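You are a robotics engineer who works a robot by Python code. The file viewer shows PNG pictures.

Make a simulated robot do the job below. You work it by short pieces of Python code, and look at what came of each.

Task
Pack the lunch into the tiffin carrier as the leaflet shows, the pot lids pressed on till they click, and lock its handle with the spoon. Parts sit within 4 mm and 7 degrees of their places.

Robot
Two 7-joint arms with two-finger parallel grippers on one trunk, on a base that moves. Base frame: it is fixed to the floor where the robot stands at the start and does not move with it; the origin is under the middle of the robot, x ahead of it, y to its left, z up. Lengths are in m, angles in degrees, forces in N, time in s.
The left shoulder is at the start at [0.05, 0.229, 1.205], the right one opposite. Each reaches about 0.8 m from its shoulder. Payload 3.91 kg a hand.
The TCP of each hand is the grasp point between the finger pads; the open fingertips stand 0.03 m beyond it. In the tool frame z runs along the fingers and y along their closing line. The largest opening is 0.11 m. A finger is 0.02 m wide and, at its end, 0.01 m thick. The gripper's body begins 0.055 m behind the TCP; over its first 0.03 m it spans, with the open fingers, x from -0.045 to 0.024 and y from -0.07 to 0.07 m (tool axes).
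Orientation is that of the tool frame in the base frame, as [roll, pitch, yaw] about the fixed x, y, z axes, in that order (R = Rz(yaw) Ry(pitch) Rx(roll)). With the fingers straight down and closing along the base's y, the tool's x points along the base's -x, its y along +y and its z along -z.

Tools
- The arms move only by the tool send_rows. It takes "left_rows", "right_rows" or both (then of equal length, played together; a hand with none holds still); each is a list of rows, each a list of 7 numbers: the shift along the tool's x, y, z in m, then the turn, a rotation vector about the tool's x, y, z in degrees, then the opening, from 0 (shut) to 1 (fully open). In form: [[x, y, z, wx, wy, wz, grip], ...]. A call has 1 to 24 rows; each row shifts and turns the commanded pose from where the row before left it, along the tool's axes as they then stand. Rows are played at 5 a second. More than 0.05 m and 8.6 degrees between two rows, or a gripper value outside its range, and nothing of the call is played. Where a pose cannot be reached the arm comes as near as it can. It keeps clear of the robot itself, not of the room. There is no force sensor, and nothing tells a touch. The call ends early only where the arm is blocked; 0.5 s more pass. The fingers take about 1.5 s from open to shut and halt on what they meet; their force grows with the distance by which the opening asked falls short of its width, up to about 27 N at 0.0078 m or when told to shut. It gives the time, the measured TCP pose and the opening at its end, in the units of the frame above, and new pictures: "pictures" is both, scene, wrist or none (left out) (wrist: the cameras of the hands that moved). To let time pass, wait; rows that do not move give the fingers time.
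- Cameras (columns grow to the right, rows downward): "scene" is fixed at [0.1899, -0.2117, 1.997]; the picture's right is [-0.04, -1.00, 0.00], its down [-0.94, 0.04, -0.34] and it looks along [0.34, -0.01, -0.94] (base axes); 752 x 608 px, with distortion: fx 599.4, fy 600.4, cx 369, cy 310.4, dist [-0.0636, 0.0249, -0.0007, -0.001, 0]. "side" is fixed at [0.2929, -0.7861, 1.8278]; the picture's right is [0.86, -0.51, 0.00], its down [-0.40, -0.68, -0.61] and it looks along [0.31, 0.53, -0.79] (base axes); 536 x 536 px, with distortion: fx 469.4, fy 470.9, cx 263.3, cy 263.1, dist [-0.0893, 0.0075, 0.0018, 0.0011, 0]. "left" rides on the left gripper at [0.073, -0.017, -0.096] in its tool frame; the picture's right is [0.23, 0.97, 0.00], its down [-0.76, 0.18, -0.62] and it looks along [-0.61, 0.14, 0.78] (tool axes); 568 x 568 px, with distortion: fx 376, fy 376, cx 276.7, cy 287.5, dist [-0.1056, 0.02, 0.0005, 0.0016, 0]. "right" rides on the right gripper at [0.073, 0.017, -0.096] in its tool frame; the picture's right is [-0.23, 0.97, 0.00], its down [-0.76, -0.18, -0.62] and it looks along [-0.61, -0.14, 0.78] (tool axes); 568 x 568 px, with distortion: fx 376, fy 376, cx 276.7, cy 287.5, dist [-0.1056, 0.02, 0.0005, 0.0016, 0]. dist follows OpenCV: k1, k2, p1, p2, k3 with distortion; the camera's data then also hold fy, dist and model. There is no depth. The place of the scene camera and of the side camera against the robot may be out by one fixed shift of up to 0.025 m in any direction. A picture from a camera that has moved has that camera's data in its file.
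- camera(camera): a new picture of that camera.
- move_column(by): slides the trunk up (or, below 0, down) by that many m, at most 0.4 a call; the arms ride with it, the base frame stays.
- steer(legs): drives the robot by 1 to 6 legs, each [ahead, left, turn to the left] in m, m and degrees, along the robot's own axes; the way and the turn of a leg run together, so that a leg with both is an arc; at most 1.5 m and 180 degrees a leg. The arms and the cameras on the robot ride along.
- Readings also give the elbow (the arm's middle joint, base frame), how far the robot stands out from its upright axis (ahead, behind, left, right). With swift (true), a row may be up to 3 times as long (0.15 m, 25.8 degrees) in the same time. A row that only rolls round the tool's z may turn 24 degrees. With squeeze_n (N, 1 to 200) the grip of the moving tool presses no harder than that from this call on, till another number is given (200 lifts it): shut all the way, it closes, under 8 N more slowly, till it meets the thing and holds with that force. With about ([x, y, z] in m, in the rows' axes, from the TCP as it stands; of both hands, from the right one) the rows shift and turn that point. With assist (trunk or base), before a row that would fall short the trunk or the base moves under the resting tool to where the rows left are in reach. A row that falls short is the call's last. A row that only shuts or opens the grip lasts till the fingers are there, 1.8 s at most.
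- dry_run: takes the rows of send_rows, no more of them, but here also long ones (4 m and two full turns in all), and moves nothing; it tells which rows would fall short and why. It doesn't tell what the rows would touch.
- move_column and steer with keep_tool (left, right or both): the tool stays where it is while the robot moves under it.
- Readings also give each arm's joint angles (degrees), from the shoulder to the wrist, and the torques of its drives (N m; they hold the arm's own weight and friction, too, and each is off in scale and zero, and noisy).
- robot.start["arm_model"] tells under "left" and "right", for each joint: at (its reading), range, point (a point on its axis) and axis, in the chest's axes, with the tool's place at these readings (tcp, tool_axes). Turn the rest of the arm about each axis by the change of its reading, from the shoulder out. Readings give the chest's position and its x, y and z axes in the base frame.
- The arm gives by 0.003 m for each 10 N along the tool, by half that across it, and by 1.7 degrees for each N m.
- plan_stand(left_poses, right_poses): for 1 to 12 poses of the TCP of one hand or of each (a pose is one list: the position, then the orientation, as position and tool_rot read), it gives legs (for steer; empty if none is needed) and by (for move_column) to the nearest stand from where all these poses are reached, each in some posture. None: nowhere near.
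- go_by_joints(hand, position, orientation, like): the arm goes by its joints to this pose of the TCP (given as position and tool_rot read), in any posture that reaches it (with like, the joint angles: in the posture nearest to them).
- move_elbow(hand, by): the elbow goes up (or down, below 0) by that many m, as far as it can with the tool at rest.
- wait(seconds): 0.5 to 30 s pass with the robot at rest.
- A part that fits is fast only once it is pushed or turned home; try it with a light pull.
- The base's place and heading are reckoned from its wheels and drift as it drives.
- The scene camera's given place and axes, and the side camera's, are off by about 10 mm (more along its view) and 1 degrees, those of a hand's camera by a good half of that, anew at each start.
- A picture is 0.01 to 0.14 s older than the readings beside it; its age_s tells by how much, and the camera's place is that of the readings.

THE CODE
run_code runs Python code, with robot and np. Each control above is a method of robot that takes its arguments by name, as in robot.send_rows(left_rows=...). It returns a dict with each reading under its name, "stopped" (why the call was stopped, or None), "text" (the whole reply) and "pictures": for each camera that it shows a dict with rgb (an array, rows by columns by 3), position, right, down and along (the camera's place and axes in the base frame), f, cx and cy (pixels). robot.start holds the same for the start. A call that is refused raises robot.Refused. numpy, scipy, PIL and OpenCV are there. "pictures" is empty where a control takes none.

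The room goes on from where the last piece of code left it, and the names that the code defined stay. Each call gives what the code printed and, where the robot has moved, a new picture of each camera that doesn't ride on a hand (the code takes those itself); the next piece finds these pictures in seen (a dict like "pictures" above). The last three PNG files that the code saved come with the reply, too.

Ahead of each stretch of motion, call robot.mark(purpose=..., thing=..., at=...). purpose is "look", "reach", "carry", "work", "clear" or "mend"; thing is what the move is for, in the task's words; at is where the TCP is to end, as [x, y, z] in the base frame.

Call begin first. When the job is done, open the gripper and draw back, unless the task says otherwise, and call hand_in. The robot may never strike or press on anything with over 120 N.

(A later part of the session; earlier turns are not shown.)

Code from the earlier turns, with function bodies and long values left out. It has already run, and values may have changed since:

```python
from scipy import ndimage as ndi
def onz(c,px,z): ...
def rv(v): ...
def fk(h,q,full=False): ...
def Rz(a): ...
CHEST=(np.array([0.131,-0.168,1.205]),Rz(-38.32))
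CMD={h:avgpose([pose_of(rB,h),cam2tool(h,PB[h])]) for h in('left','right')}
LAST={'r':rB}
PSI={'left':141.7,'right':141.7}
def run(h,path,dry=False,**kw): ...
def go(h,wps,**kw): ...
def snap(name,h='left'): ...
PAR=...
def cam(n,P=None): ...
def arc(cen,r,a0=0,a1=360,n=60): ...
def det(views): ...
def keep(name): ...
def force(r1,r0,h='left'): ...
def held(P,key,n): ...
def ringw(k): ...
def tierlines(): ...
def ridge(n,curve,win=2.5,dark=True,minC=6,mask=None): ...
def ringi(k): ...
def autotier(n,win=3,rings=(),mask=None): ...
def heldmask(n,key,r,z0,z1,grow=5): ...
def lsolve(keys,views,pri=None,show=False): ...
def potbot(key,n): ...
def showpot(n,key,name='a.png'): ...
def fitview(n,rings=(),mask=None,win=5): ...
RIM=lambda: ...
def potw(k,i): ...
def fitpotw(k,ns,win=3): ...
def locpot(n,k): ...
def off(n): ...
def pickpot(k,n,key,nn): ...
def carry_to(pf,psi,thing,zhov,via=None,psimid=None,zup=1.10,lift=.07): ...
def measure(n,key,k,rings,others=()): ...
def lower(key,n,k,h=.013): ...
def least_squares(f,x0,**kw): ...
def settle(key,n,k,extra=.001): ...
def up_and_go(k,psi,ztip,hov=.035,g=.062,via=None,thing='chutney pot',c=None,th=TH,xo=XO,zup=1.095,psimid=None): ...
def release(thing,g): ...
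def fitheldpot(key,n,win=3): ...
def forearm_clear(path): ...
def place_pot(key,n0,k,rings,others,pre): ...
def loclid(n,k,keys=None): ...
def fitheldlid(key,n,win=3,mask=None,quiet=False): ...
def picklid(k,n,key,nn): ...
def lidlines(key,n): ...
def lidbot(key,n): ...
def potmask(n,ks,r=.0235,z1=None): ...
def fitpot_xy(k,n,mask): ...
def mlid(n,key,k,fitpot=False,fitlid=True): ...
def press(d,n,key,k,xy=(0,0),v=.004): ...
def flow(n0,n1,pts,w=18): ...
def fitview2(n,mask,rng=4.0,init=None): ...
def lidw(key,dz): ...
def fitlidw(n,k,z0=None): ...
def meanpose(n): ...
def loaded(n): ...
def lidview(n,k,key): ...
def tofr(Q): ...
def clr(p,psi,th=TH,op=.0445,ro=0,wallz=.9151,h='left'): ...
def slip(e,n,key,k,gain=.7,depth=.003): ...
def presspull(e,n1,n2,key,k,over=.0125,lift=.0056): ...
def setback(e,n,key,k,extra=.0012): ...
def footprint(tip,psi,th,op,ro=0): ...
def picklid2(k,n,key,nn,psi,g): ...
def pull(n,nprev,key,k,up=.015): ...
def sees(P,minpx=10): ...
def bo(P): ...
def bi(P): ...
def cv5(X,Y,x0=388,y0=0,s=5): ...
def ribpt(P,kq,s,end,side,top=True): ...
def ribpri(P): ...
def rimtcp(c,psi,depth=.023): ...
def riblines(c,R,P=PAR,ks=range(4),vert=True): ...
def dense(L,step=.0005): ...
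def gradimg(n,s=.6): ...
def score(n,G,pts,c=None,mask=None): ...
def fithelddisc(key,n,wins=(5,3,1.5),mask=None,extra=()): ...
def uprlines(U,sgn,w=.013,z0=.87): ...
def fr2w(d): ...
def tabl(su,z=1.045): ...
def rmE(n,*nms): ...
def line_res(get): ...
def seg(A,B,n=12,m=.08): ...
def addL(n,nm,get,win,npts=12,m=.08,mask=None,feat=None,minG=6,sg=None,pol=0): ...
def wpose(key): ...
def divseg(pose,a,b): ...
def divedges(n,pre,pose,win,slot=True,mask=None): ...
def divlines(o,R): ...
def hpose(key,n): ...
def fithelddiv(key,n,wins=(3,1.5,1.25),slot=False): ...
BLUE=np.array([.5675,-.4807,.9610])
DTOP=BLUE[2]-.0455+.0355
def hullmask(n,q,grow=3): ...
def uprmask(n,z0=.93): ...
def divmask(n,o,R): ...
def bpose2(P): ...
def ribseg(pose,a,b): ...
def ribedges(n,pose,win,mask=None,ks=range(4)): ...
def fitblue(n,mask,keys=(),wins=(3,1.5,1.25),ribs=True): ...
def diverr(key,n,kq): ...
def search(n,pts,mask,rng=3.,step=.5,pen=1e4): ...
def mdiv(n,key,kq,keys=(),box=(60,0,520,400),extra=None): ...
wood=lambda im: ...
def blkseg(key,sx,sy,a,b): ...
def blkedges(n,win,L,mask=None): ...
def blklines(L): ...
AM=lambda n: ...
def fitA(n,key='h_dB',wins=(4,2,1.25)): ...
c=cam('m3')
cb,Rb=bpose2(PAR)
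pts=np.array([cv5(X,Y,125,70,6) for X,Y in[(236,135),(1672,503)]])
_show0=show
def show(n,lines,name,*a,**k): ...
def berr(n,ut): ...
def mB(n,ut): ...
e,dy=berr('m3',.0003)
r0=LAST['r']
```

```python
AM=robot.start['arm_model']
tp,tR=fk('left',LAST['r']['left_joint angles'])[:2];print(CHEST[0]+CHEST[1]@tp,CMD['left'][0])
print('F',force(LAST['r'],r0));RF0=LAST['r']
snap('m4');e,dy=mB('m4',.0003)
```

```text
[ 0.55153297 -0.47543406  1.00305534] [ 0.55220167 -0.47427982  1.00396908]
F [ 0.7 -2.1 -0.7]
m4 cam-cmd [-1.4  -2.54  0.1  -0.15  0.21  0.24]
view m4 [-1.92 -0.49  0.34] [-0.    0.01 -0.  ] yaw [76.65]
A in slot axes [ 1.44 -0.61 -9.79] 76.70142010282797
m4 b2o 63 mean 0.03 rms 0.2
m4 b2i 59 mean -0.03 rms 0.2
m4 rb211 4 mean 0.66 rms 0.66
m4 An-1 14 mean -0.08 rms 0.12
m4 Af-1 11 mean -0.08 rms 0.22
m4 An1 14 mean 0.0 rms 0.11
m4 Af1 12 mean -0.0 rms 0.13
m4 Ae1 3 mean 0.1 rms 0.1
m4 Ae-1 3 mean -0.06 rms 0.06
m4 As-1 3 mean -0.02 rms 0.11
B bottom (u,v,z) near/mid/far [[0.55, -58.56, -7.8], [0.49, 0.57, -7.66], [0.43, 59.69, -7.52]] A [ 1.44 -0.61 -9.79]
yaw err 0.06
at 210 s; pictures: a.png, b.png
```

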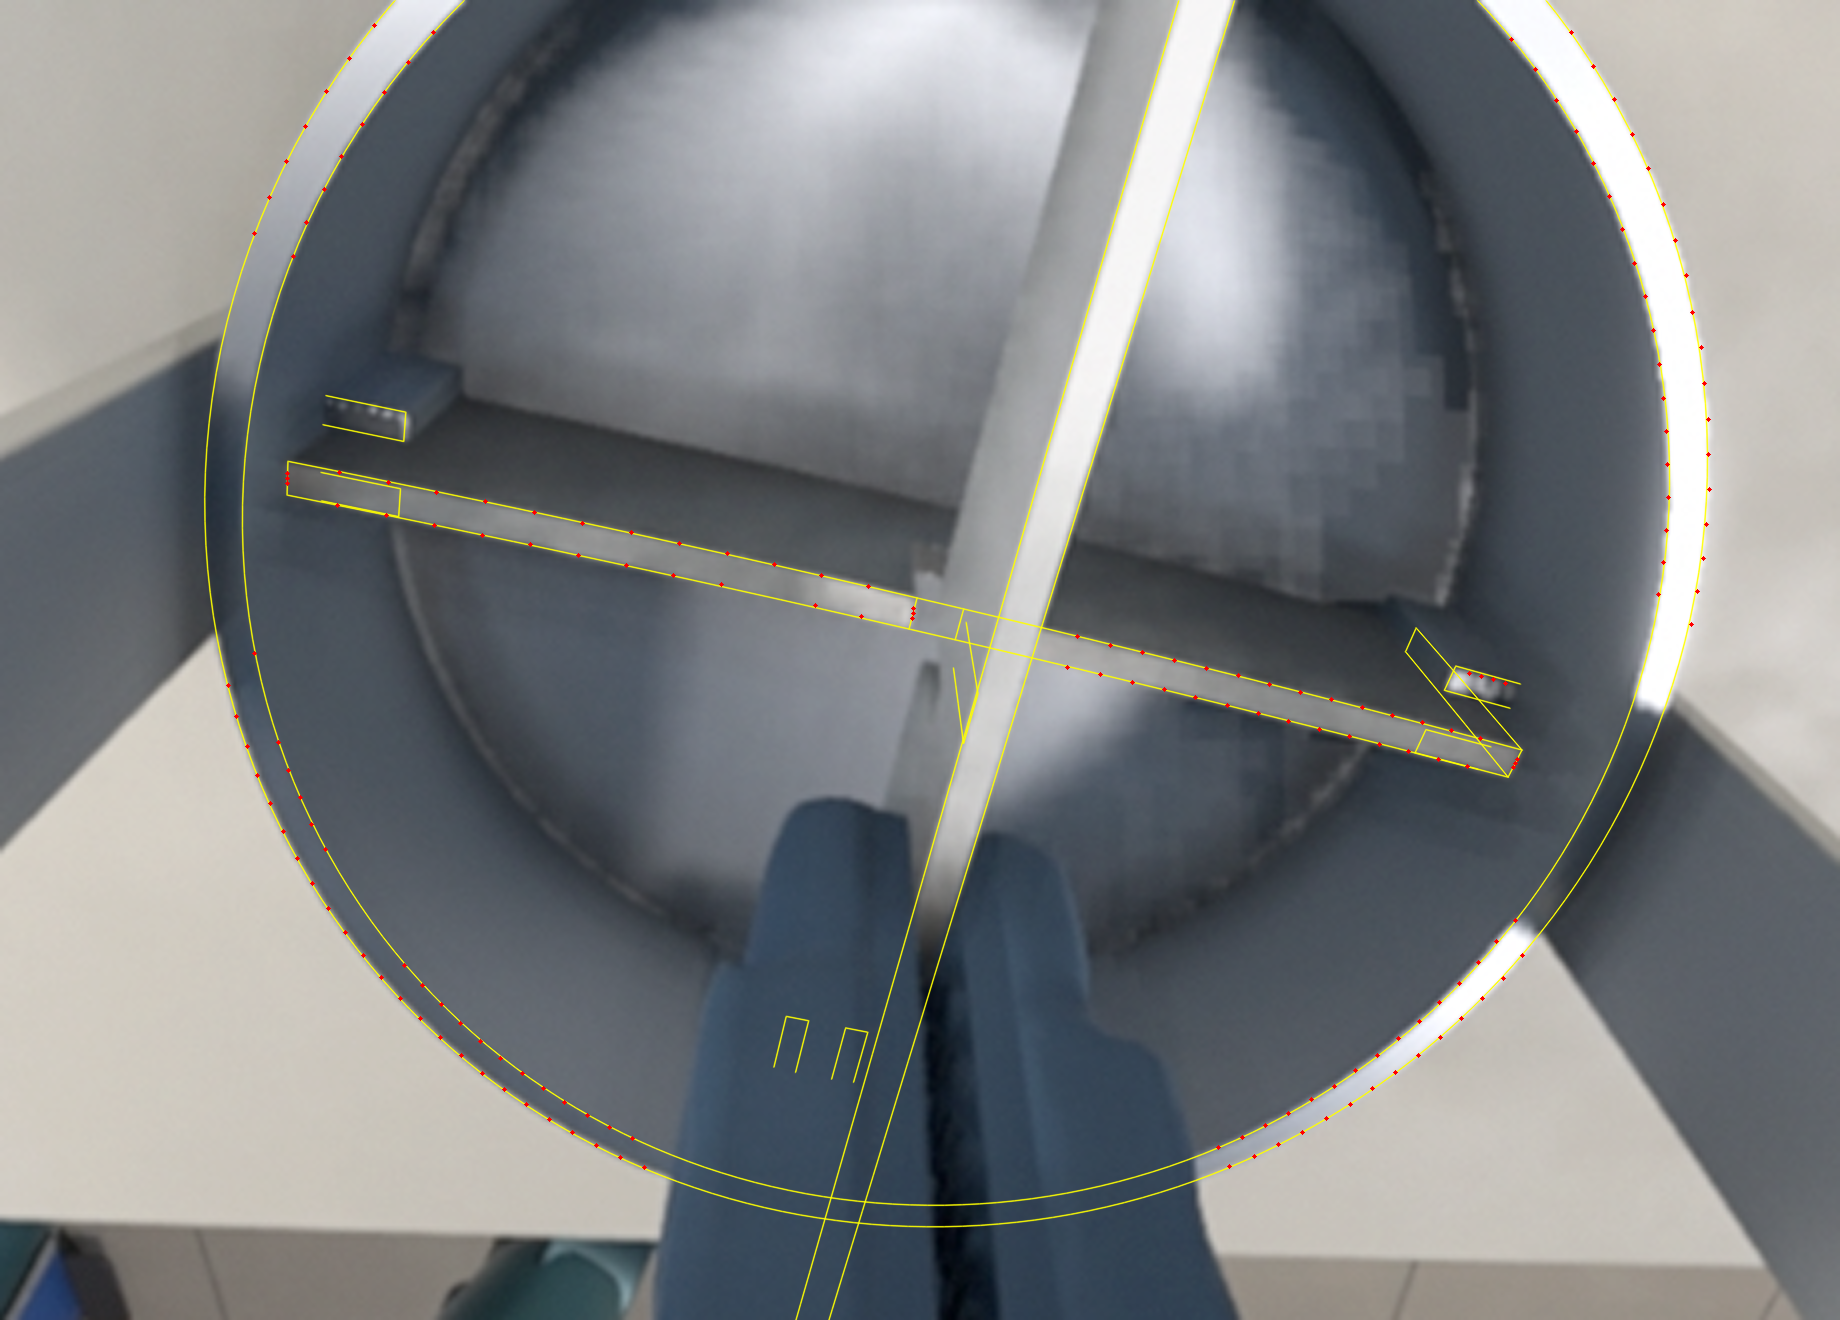

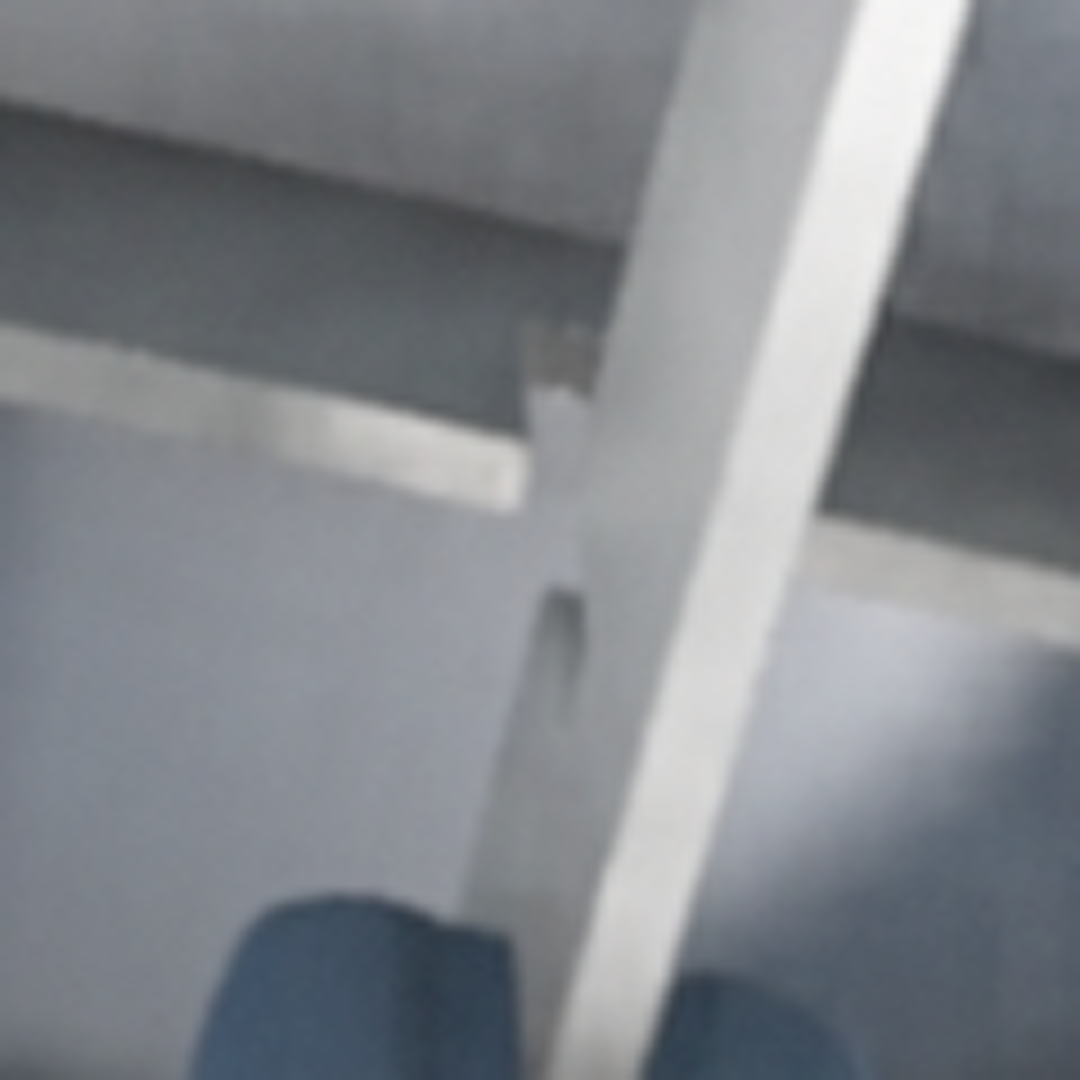

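```python
p0=CMD['left'][0];psi=PSI['left'];dx=np.r_[e[:2]*.75,0]
run('left',np.array([np.r_[p0+dx+[0,0,z],psi,0,0,0] for z in(-.0003,-.002,-.006,-.011)]));print('F',force(LAST['r'],RF0))
snap('m5');e,dy=mB('m5',.0003)
```

```text
t=211.3 read-cmd [-0.92 -1.58  2.33  0.07  0.29  0.27] open 0.0019 q [98.9, 9.7, -108.4, 72.0, -75.8, 77.0, 84.4] chestz 1.2061 ["left joints allow a turn about the tool's z of: [250.0, -90.0]"]
F [-1.   1.4  0.6]
m5 cam-cmd [-1.27 -2.89  1.56  0.03  0.18  0.16]
view m5 [-1.23 -0.51  0.45] [-0.01  0.01 -0.  ] yaw [76.65]
A in slot axes [ 1.29 -0.52 -9.99] 76.71384201932761
m5 b2o 64 mean -0.0 rms 0.2
m5 b2i 58 mean -0.0 rms 0.22
m5 rb211 4 mean 0.64 rms 0.64
m5 An-1 14 mean -0.07 rms 0.1
m5 Af-1 10 mean -0.02 rms 0.07
m5 An1 15 mean 0.0 rms 0.15
m5 Af1 12 mean -0.05 rms 0.2
m5 Ae1 3 mean -0.0 rms 0.02
B bottom (u,v,z) near/mid/far [[0.2, -59.84, -17.44], [0.14, -0.72, -17.27], [0.07, 58.41, -17.1]] A [ 1.29 -0.52 -9.99]
yaw err 0.07
at 211 s; pictures: scene, side, a.png, b.png
```

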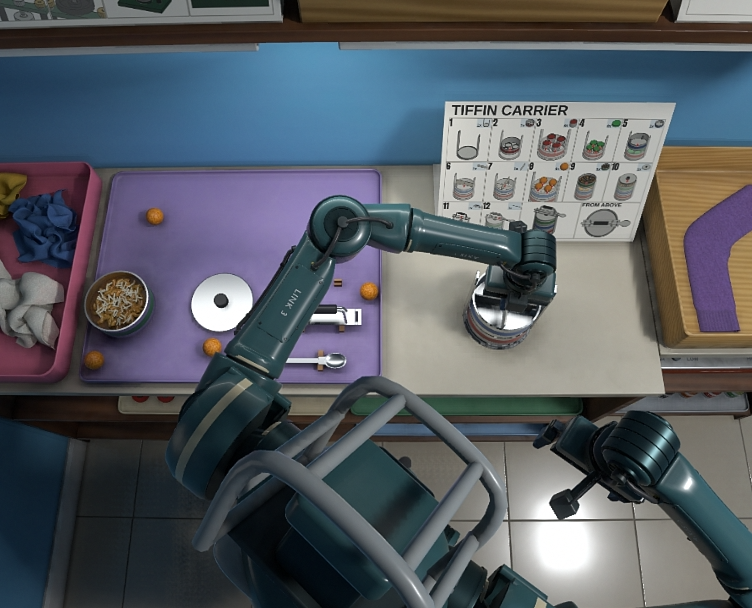

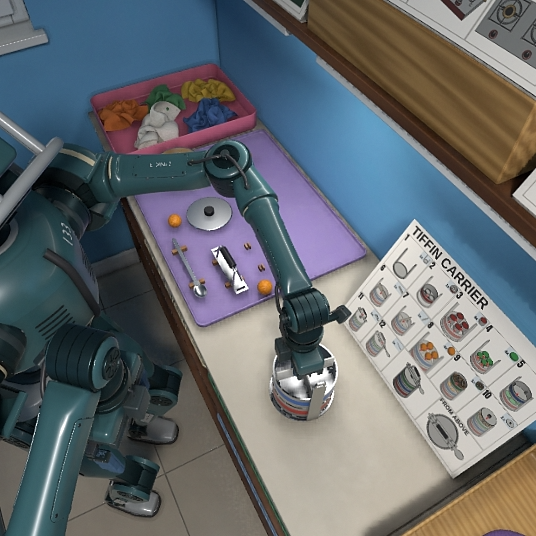

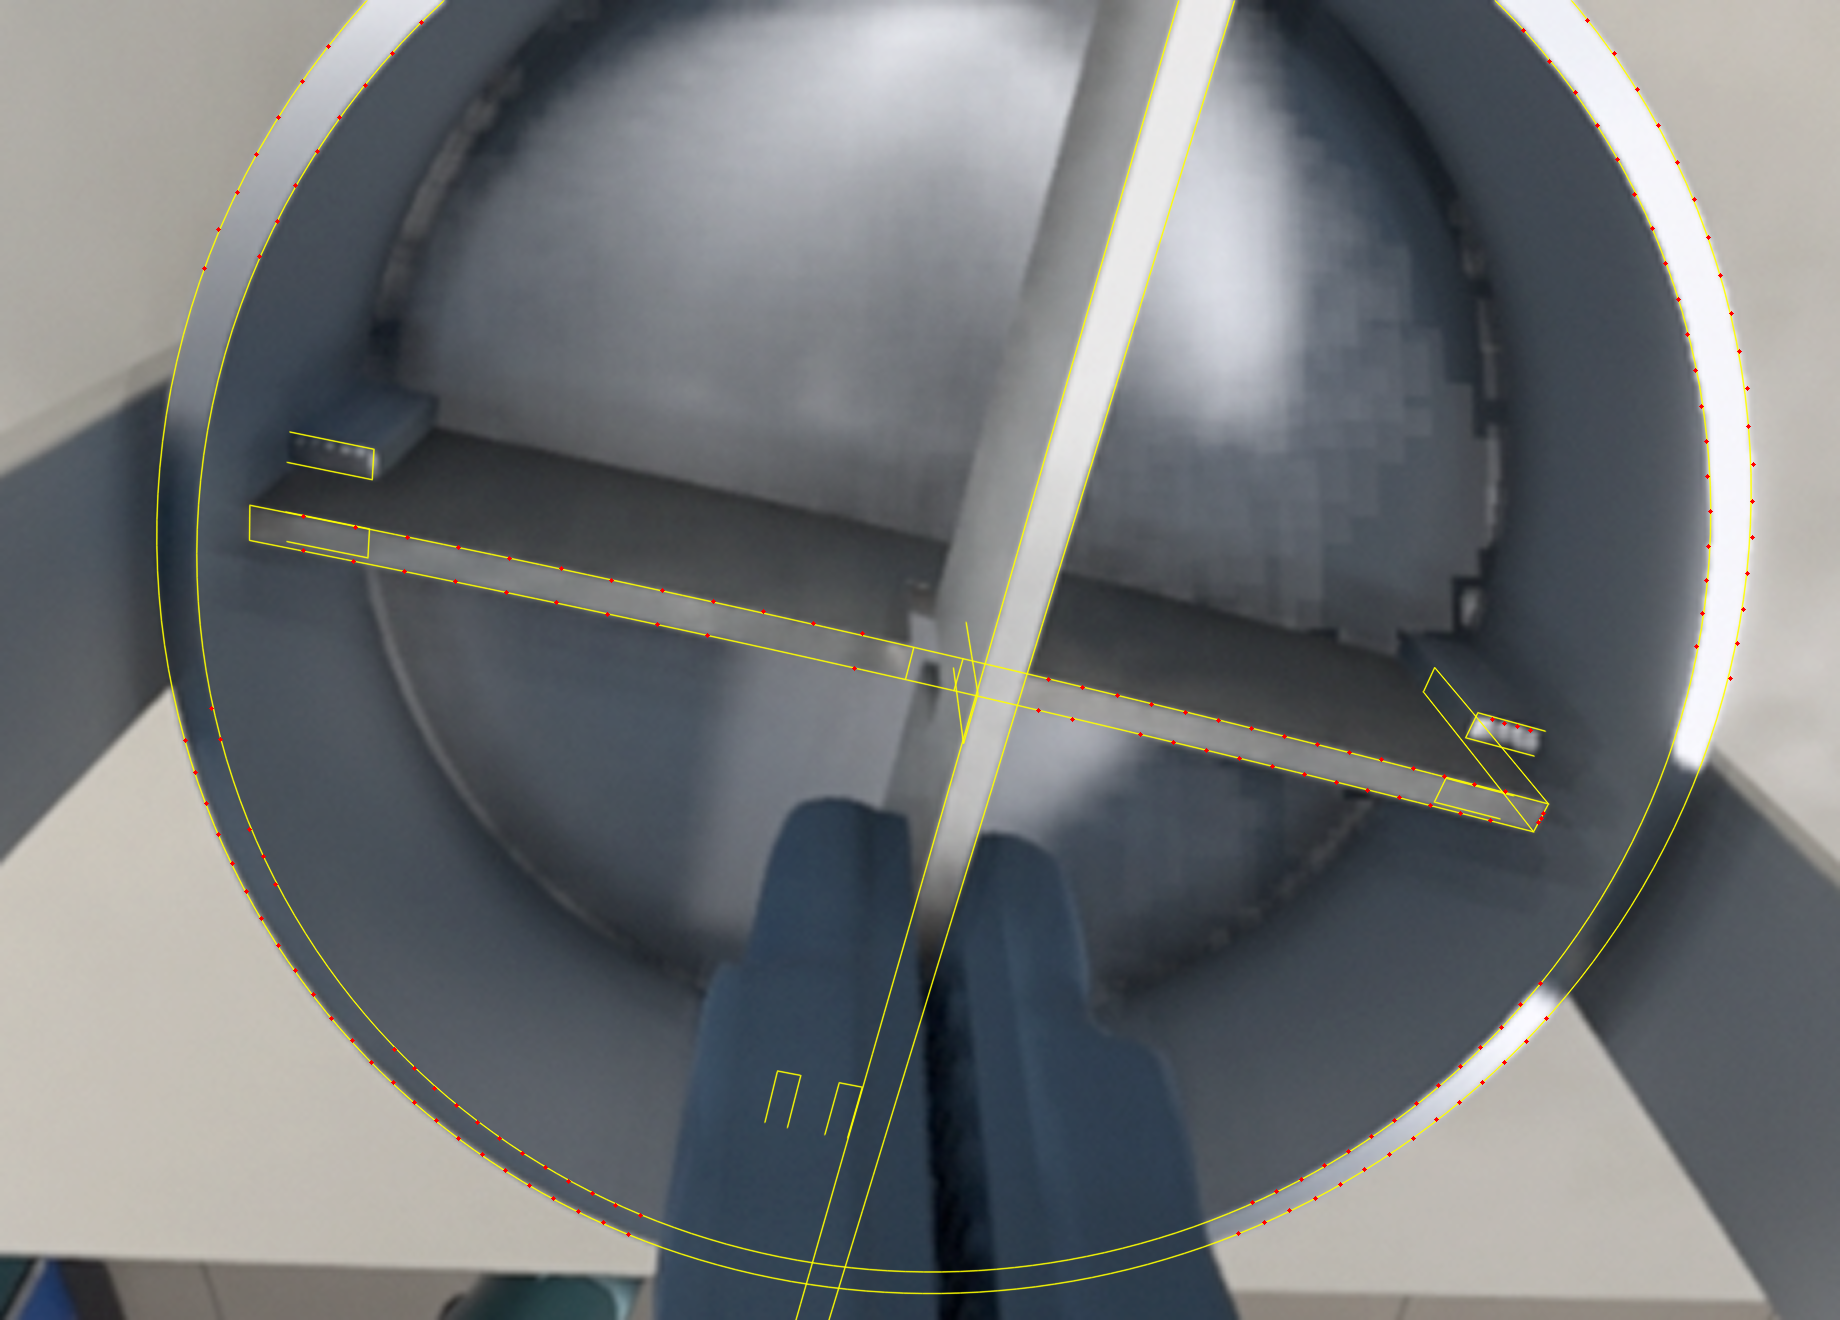

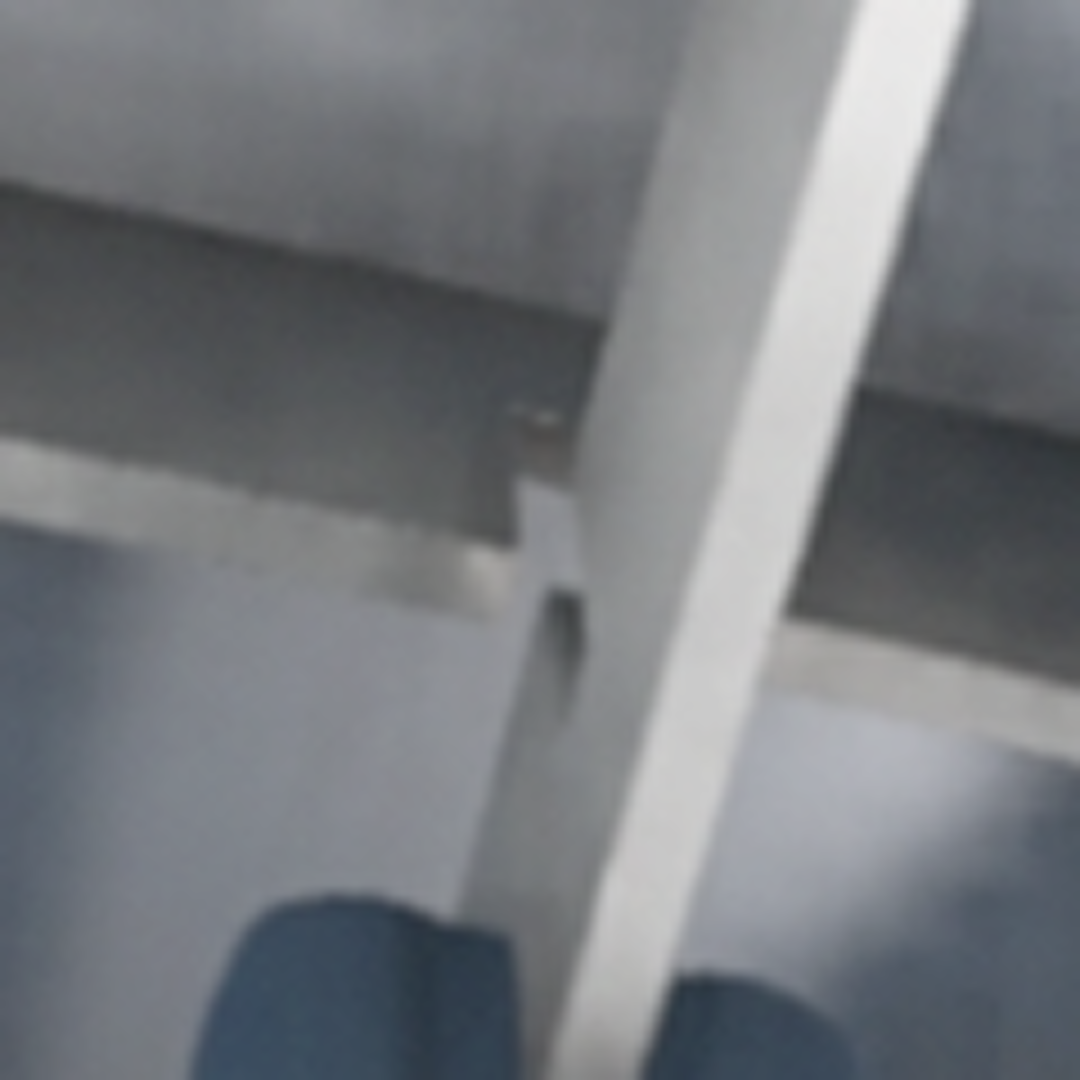

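```python
go('left',[dict(d=fr2w([.0001,.0001,-.008]),v=.003)]);print('F',force(LAST['r'],RF0))
snap('m6');e,dy=mB('m6',.0003)
```

```text
t=212.1 read-cmd [-1.45 -1.6   2.53 -0.13  0.34  0.17] open 0.0019 q [98.2, 9.9, -108.8, 72.4, -76.4, 75.9, 84.6] chestz 1.2061 ["left joints allow a turn about the tool's z of: [250.0, -90.0]"]
F [-1.3  0.1  1.2]
m6 cam-cmd [-1.12 -1.88  1.66 -0.15  0.25  0.14]
view m6 [-1.09 -0.19  0.14] [-0.01  0.01 -0.  ] yaw [76.65]
A in slot axes [  1.34  -0.56 -10.02] 76.73359683126529
m6 b2o 64 mean 0.0 rms 0.17
m6 b2i 54 mean -0.0 rms 0.22
m6 rb0-11 2 mean -0.3 rms 0.34
m6 rb211 4 mean 0.7 rms 0.7
m6 An-1 14 mean -0.01 rms 0.23
m6 Af-1 12 mean -0.08 rms 0.19
m6 An1 15 mean -0.03 rms 0.16
m6 Af1 12 mean 0.02 rms 0.17
m6 Ae1 3 mean -0.0 rms 0.03
B bottom (u,v,z) near/mid/far [[0.76, -59.6, -25.66], [0.74, -0.47, -25.48], [0.71, 58.65, -25.3]] A [  1.34  -0.56 -10.02]
yaw err 0.03
at 212 s; pictures: scene, side, a.png, b.png
```

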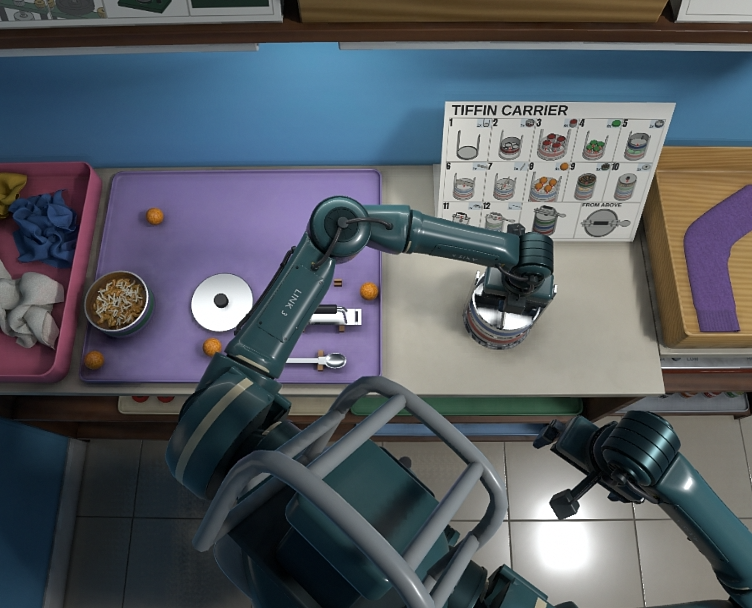

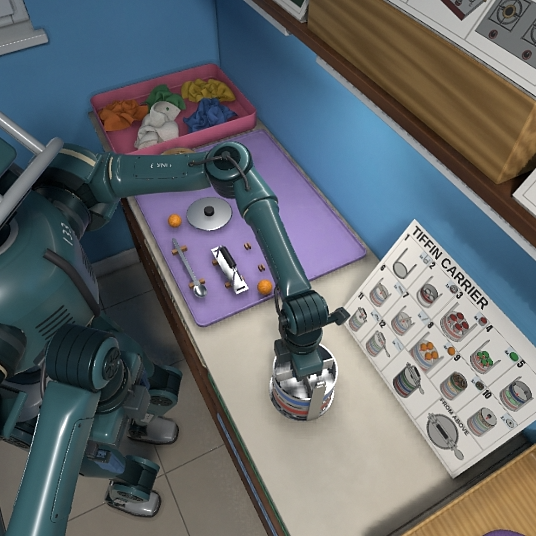

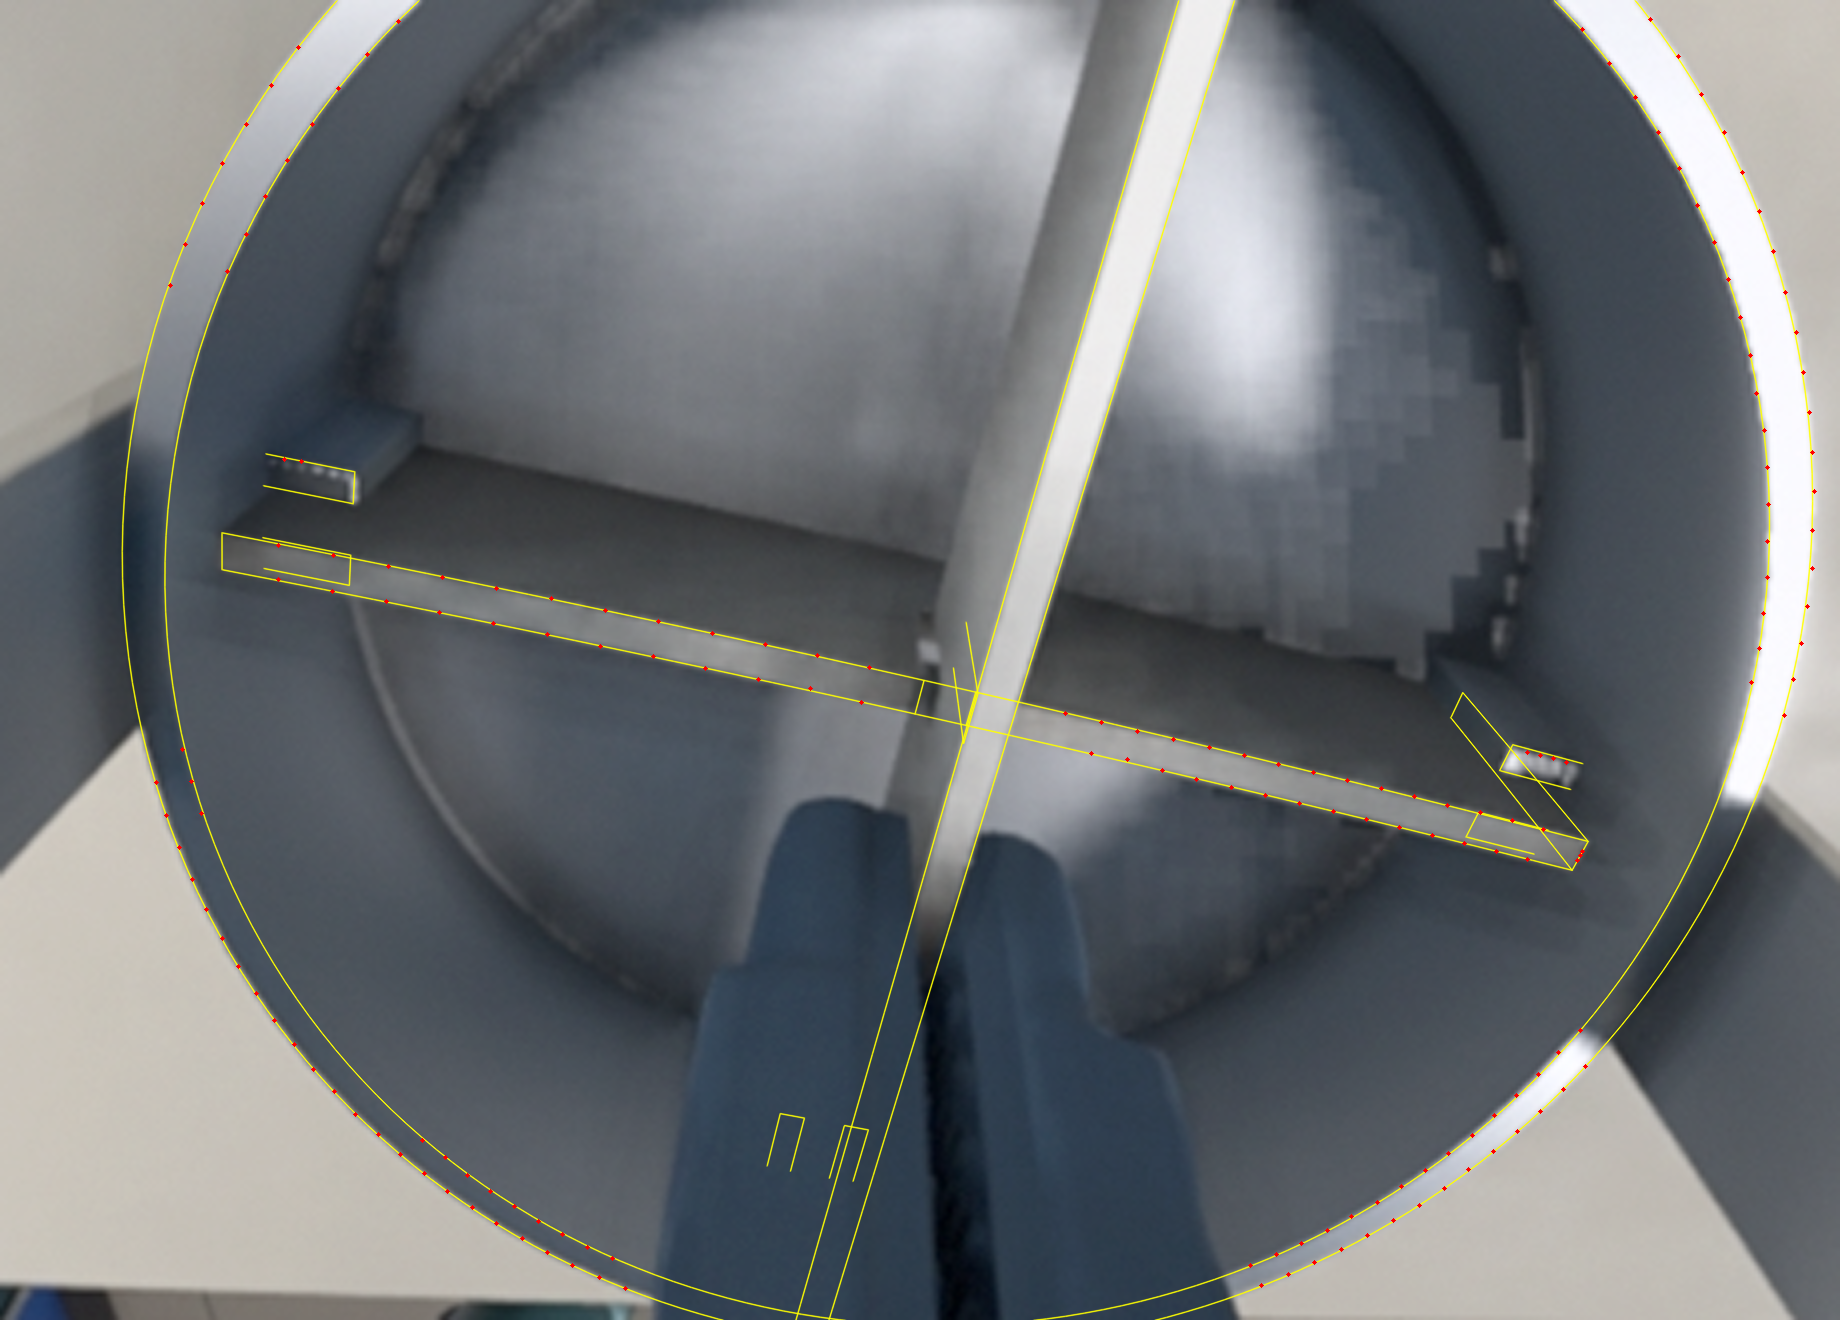

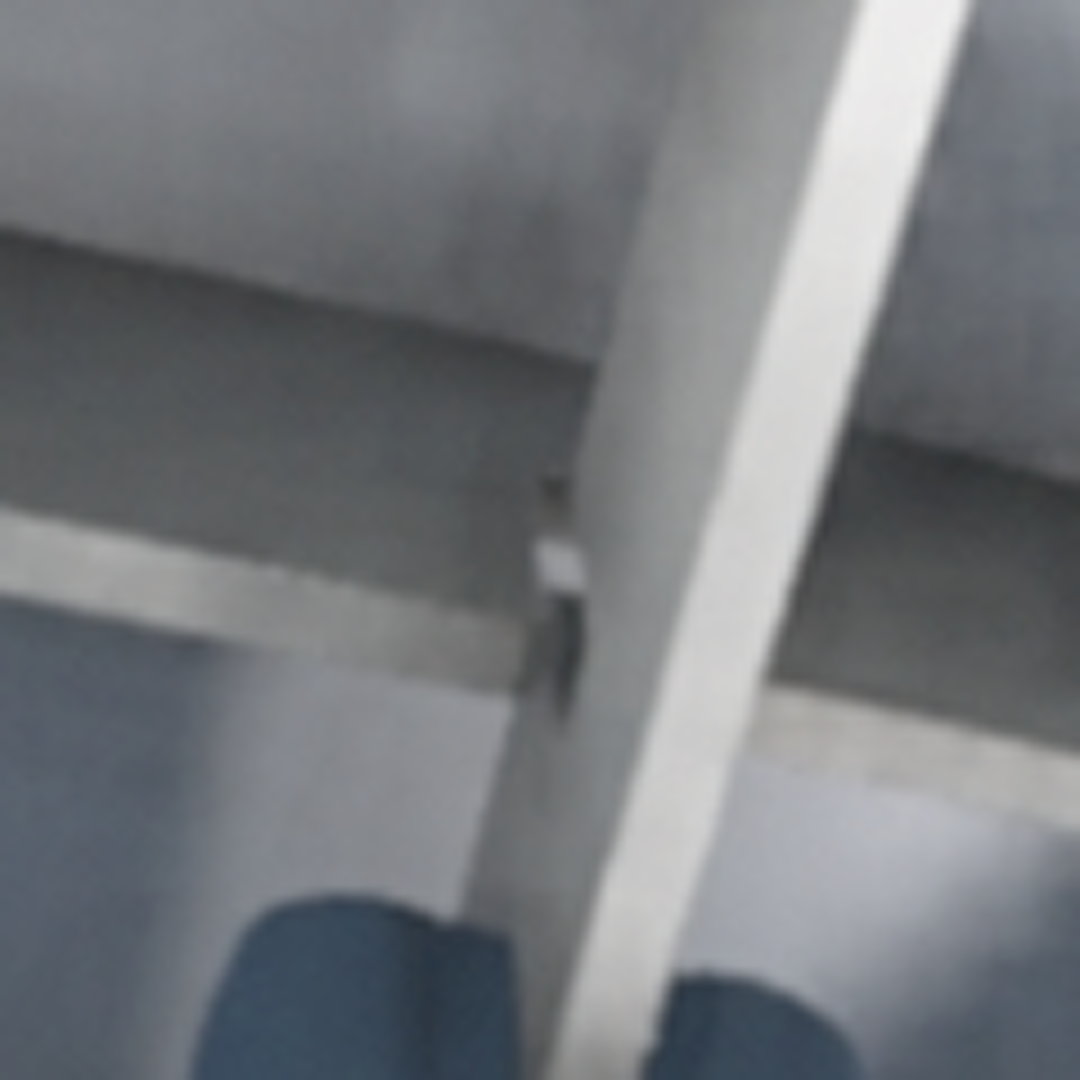

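```python
p0=CMD['left'][0];psi=PSI['left']
run('left',np.array([np.r_[p0+fr2w([u_,0,z]),psi,0,0,0] for u_,z in((.0005,-.0005),(.0005,-.003),(.0005,-.006),(.0005,-.009))]));print('F',force(LAST['r'],RF0))
snap('m7');e,dy=mB('m7',.0007)
```

```text
t=213.5 read-cmd [ 0.14 -2.28  2.13  0.17  0.27  0.17] open 0.0019 q [97.3, 9.6, -109.2, 71.8, -76.9, 75.5, 84.5] chestz 1.206 ["left joints allow a turn about the tool's z of: [250.0, -90.0]"]
F [ 0.2  0.9 -0.4]
m7 cam-cmd [-0.15 -2.31  1.81 -0.02  0.14  0.26]
view m7 [-1.47 -0.61  0.56] [-0.01  0.01 -0.  ] yaw [76.65]
A in slot axes [ 0.57 -0.36 -9.67] 76.61749663084925
m7 b2o 64 mean -0.05 rms 0.2
m7 b2i 65 mean 0.04 rms 0.21
m7 rb210 2 mean -0.66 rms 0.71
m7 rb211 4 mean 0.86 rms 0.87
m7 An-1 14 mean -0.01 rms 0.06
m7 Af-1 12 mean -0.05 rms 0.11
m7 An1 16 mean -0.04 rms 0.16
m7 Af1 12 mean 0.0 rms 0.12
m7 Ae1 3 mean 0.1 rms 0.12
m7 Ae-1 3 mean -0.08 rms 0.13
B bottom (u,v,z) near/mid/far [[0.79, -60.26, -34.29], [0.72, -1.13, -34.13], [0.65, 58.0, -33.97]] A [ 0.57 -0.36 -9.67]
yaw err 0.07
at 213 s; pictures: scene, side, a.png, b.png
```

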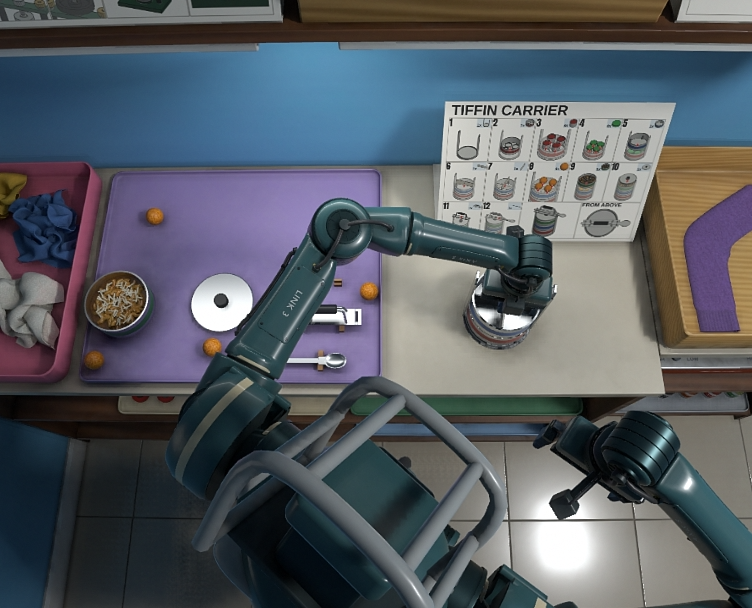

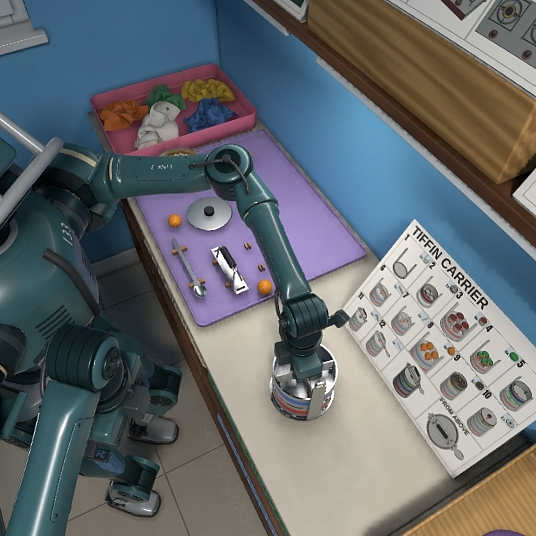

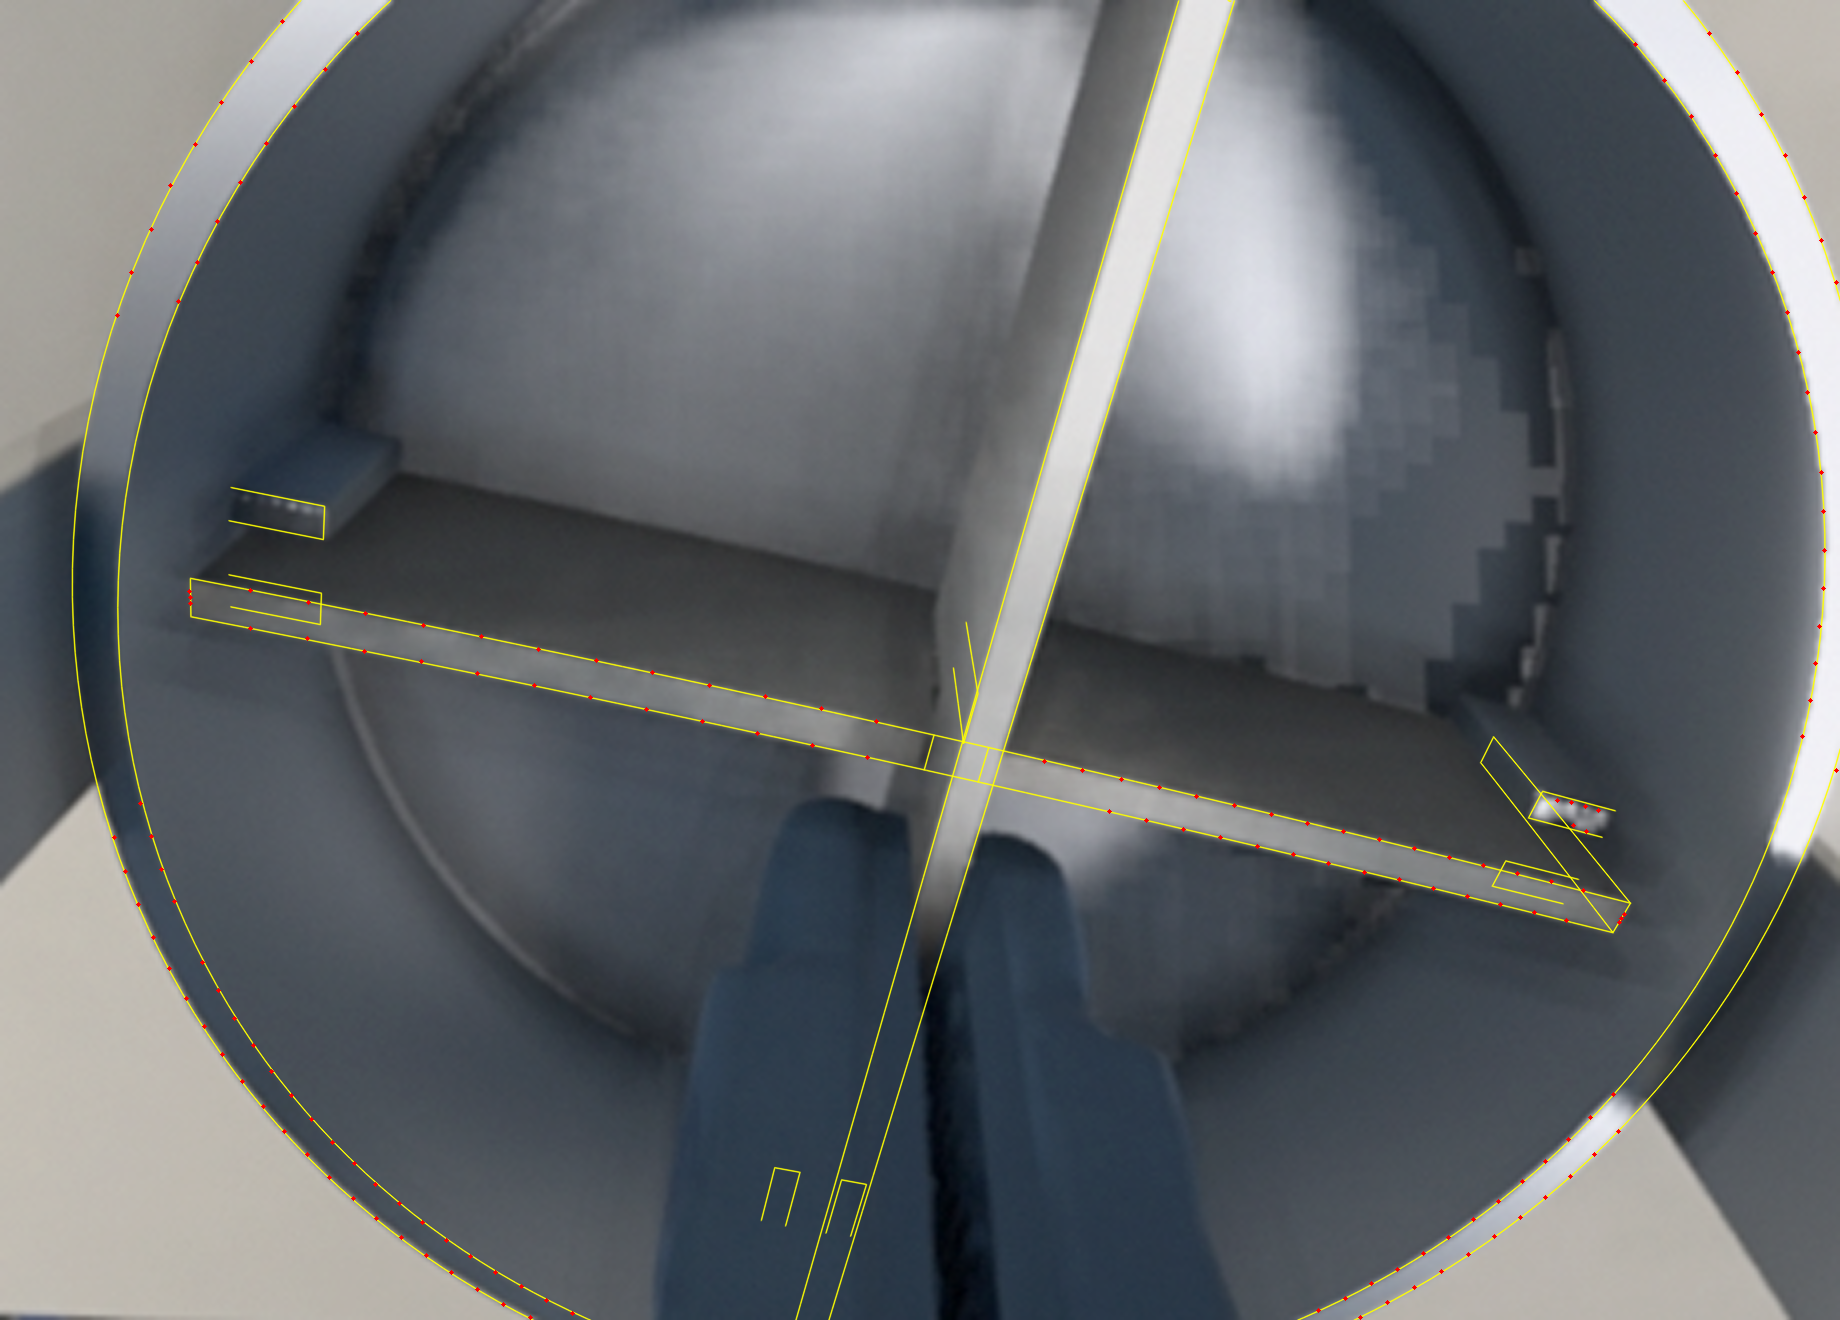

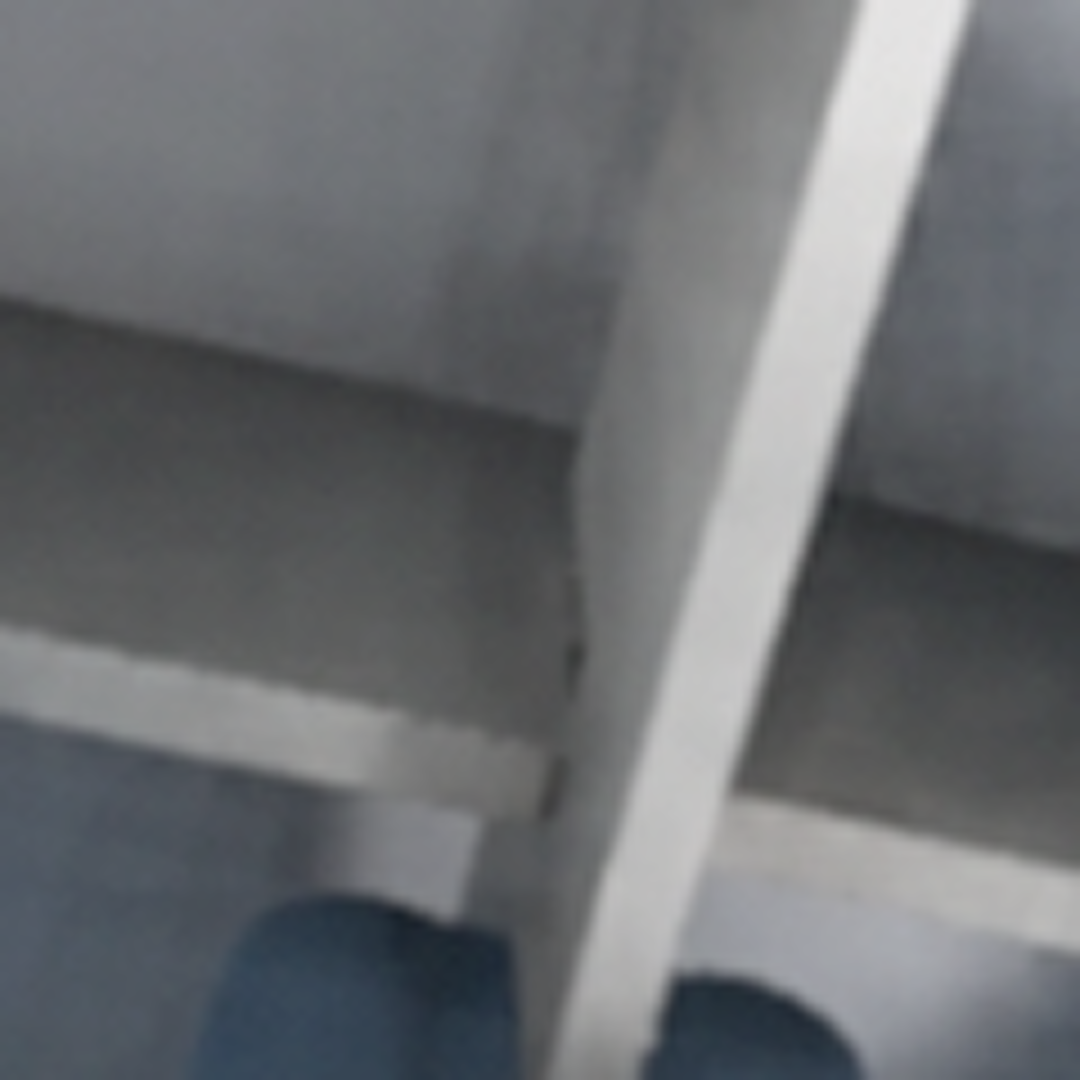

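```python
go('left',[dict(d=fr2w([-.0003,.0004,-.0134]),v=.005)]);print('F',force(LAST['r'],RF0))
snap('m8');e,dy=mB('m8',.0003)
```

```text
t=214.3 read-cmd [-0.3  -1.78  6.03  0.05  0.19  0.27] open 0.0019 q [96.2, 9.4, -109.6, 71.5, -77.6, 74.4, 84.6] chestz 1.2071 ["left joints allow a turn about the tool's z of: [250.0, -90.0]"]
F [1.  2.8 7.4]
m8 cam-cmd [-1.18 -2.21  5.09 -0.14  0.2   0.26]
view m8 [-0.76 -0.58  1.1 ] [-0.01  0.01 -0.  ] yaw [76.65]
A in slot axes [ 0.6  -0.73 -9.77] 76.66626300233395
m8 b2o 64 mean -0.02 rms 0.23
m8 b2i 51 mean -0.0 rms 0.2
m8 rb0-11 2 mean -0.25 rms 0.25
m8 rb211 3 mean 0.9 rms 0.9
m8 An-1 15 mean -0.04 rms 0.12
m8 Af-1 10 mean -0.03 rms 0.08
m8 An1 16 mean -0.0 rms 0.11
m8 Af1 12 mean -0.02 rms 0.17
m8 Ae1 3 mean 0.06 rms 0.06
m8 Ae-1 2 mean -0.07 rms 0.07
B bottom (u,v,z) near/mid/far [[0.75, -60.05, -44.73], [0.64, -0.92, -44.6], [0.54, 58.21, -44.47]] A [ 0.6  -0.73 -9.77]
yaw err 0.1
at 214 s; pictures: scene, side, a.png, b.png
```

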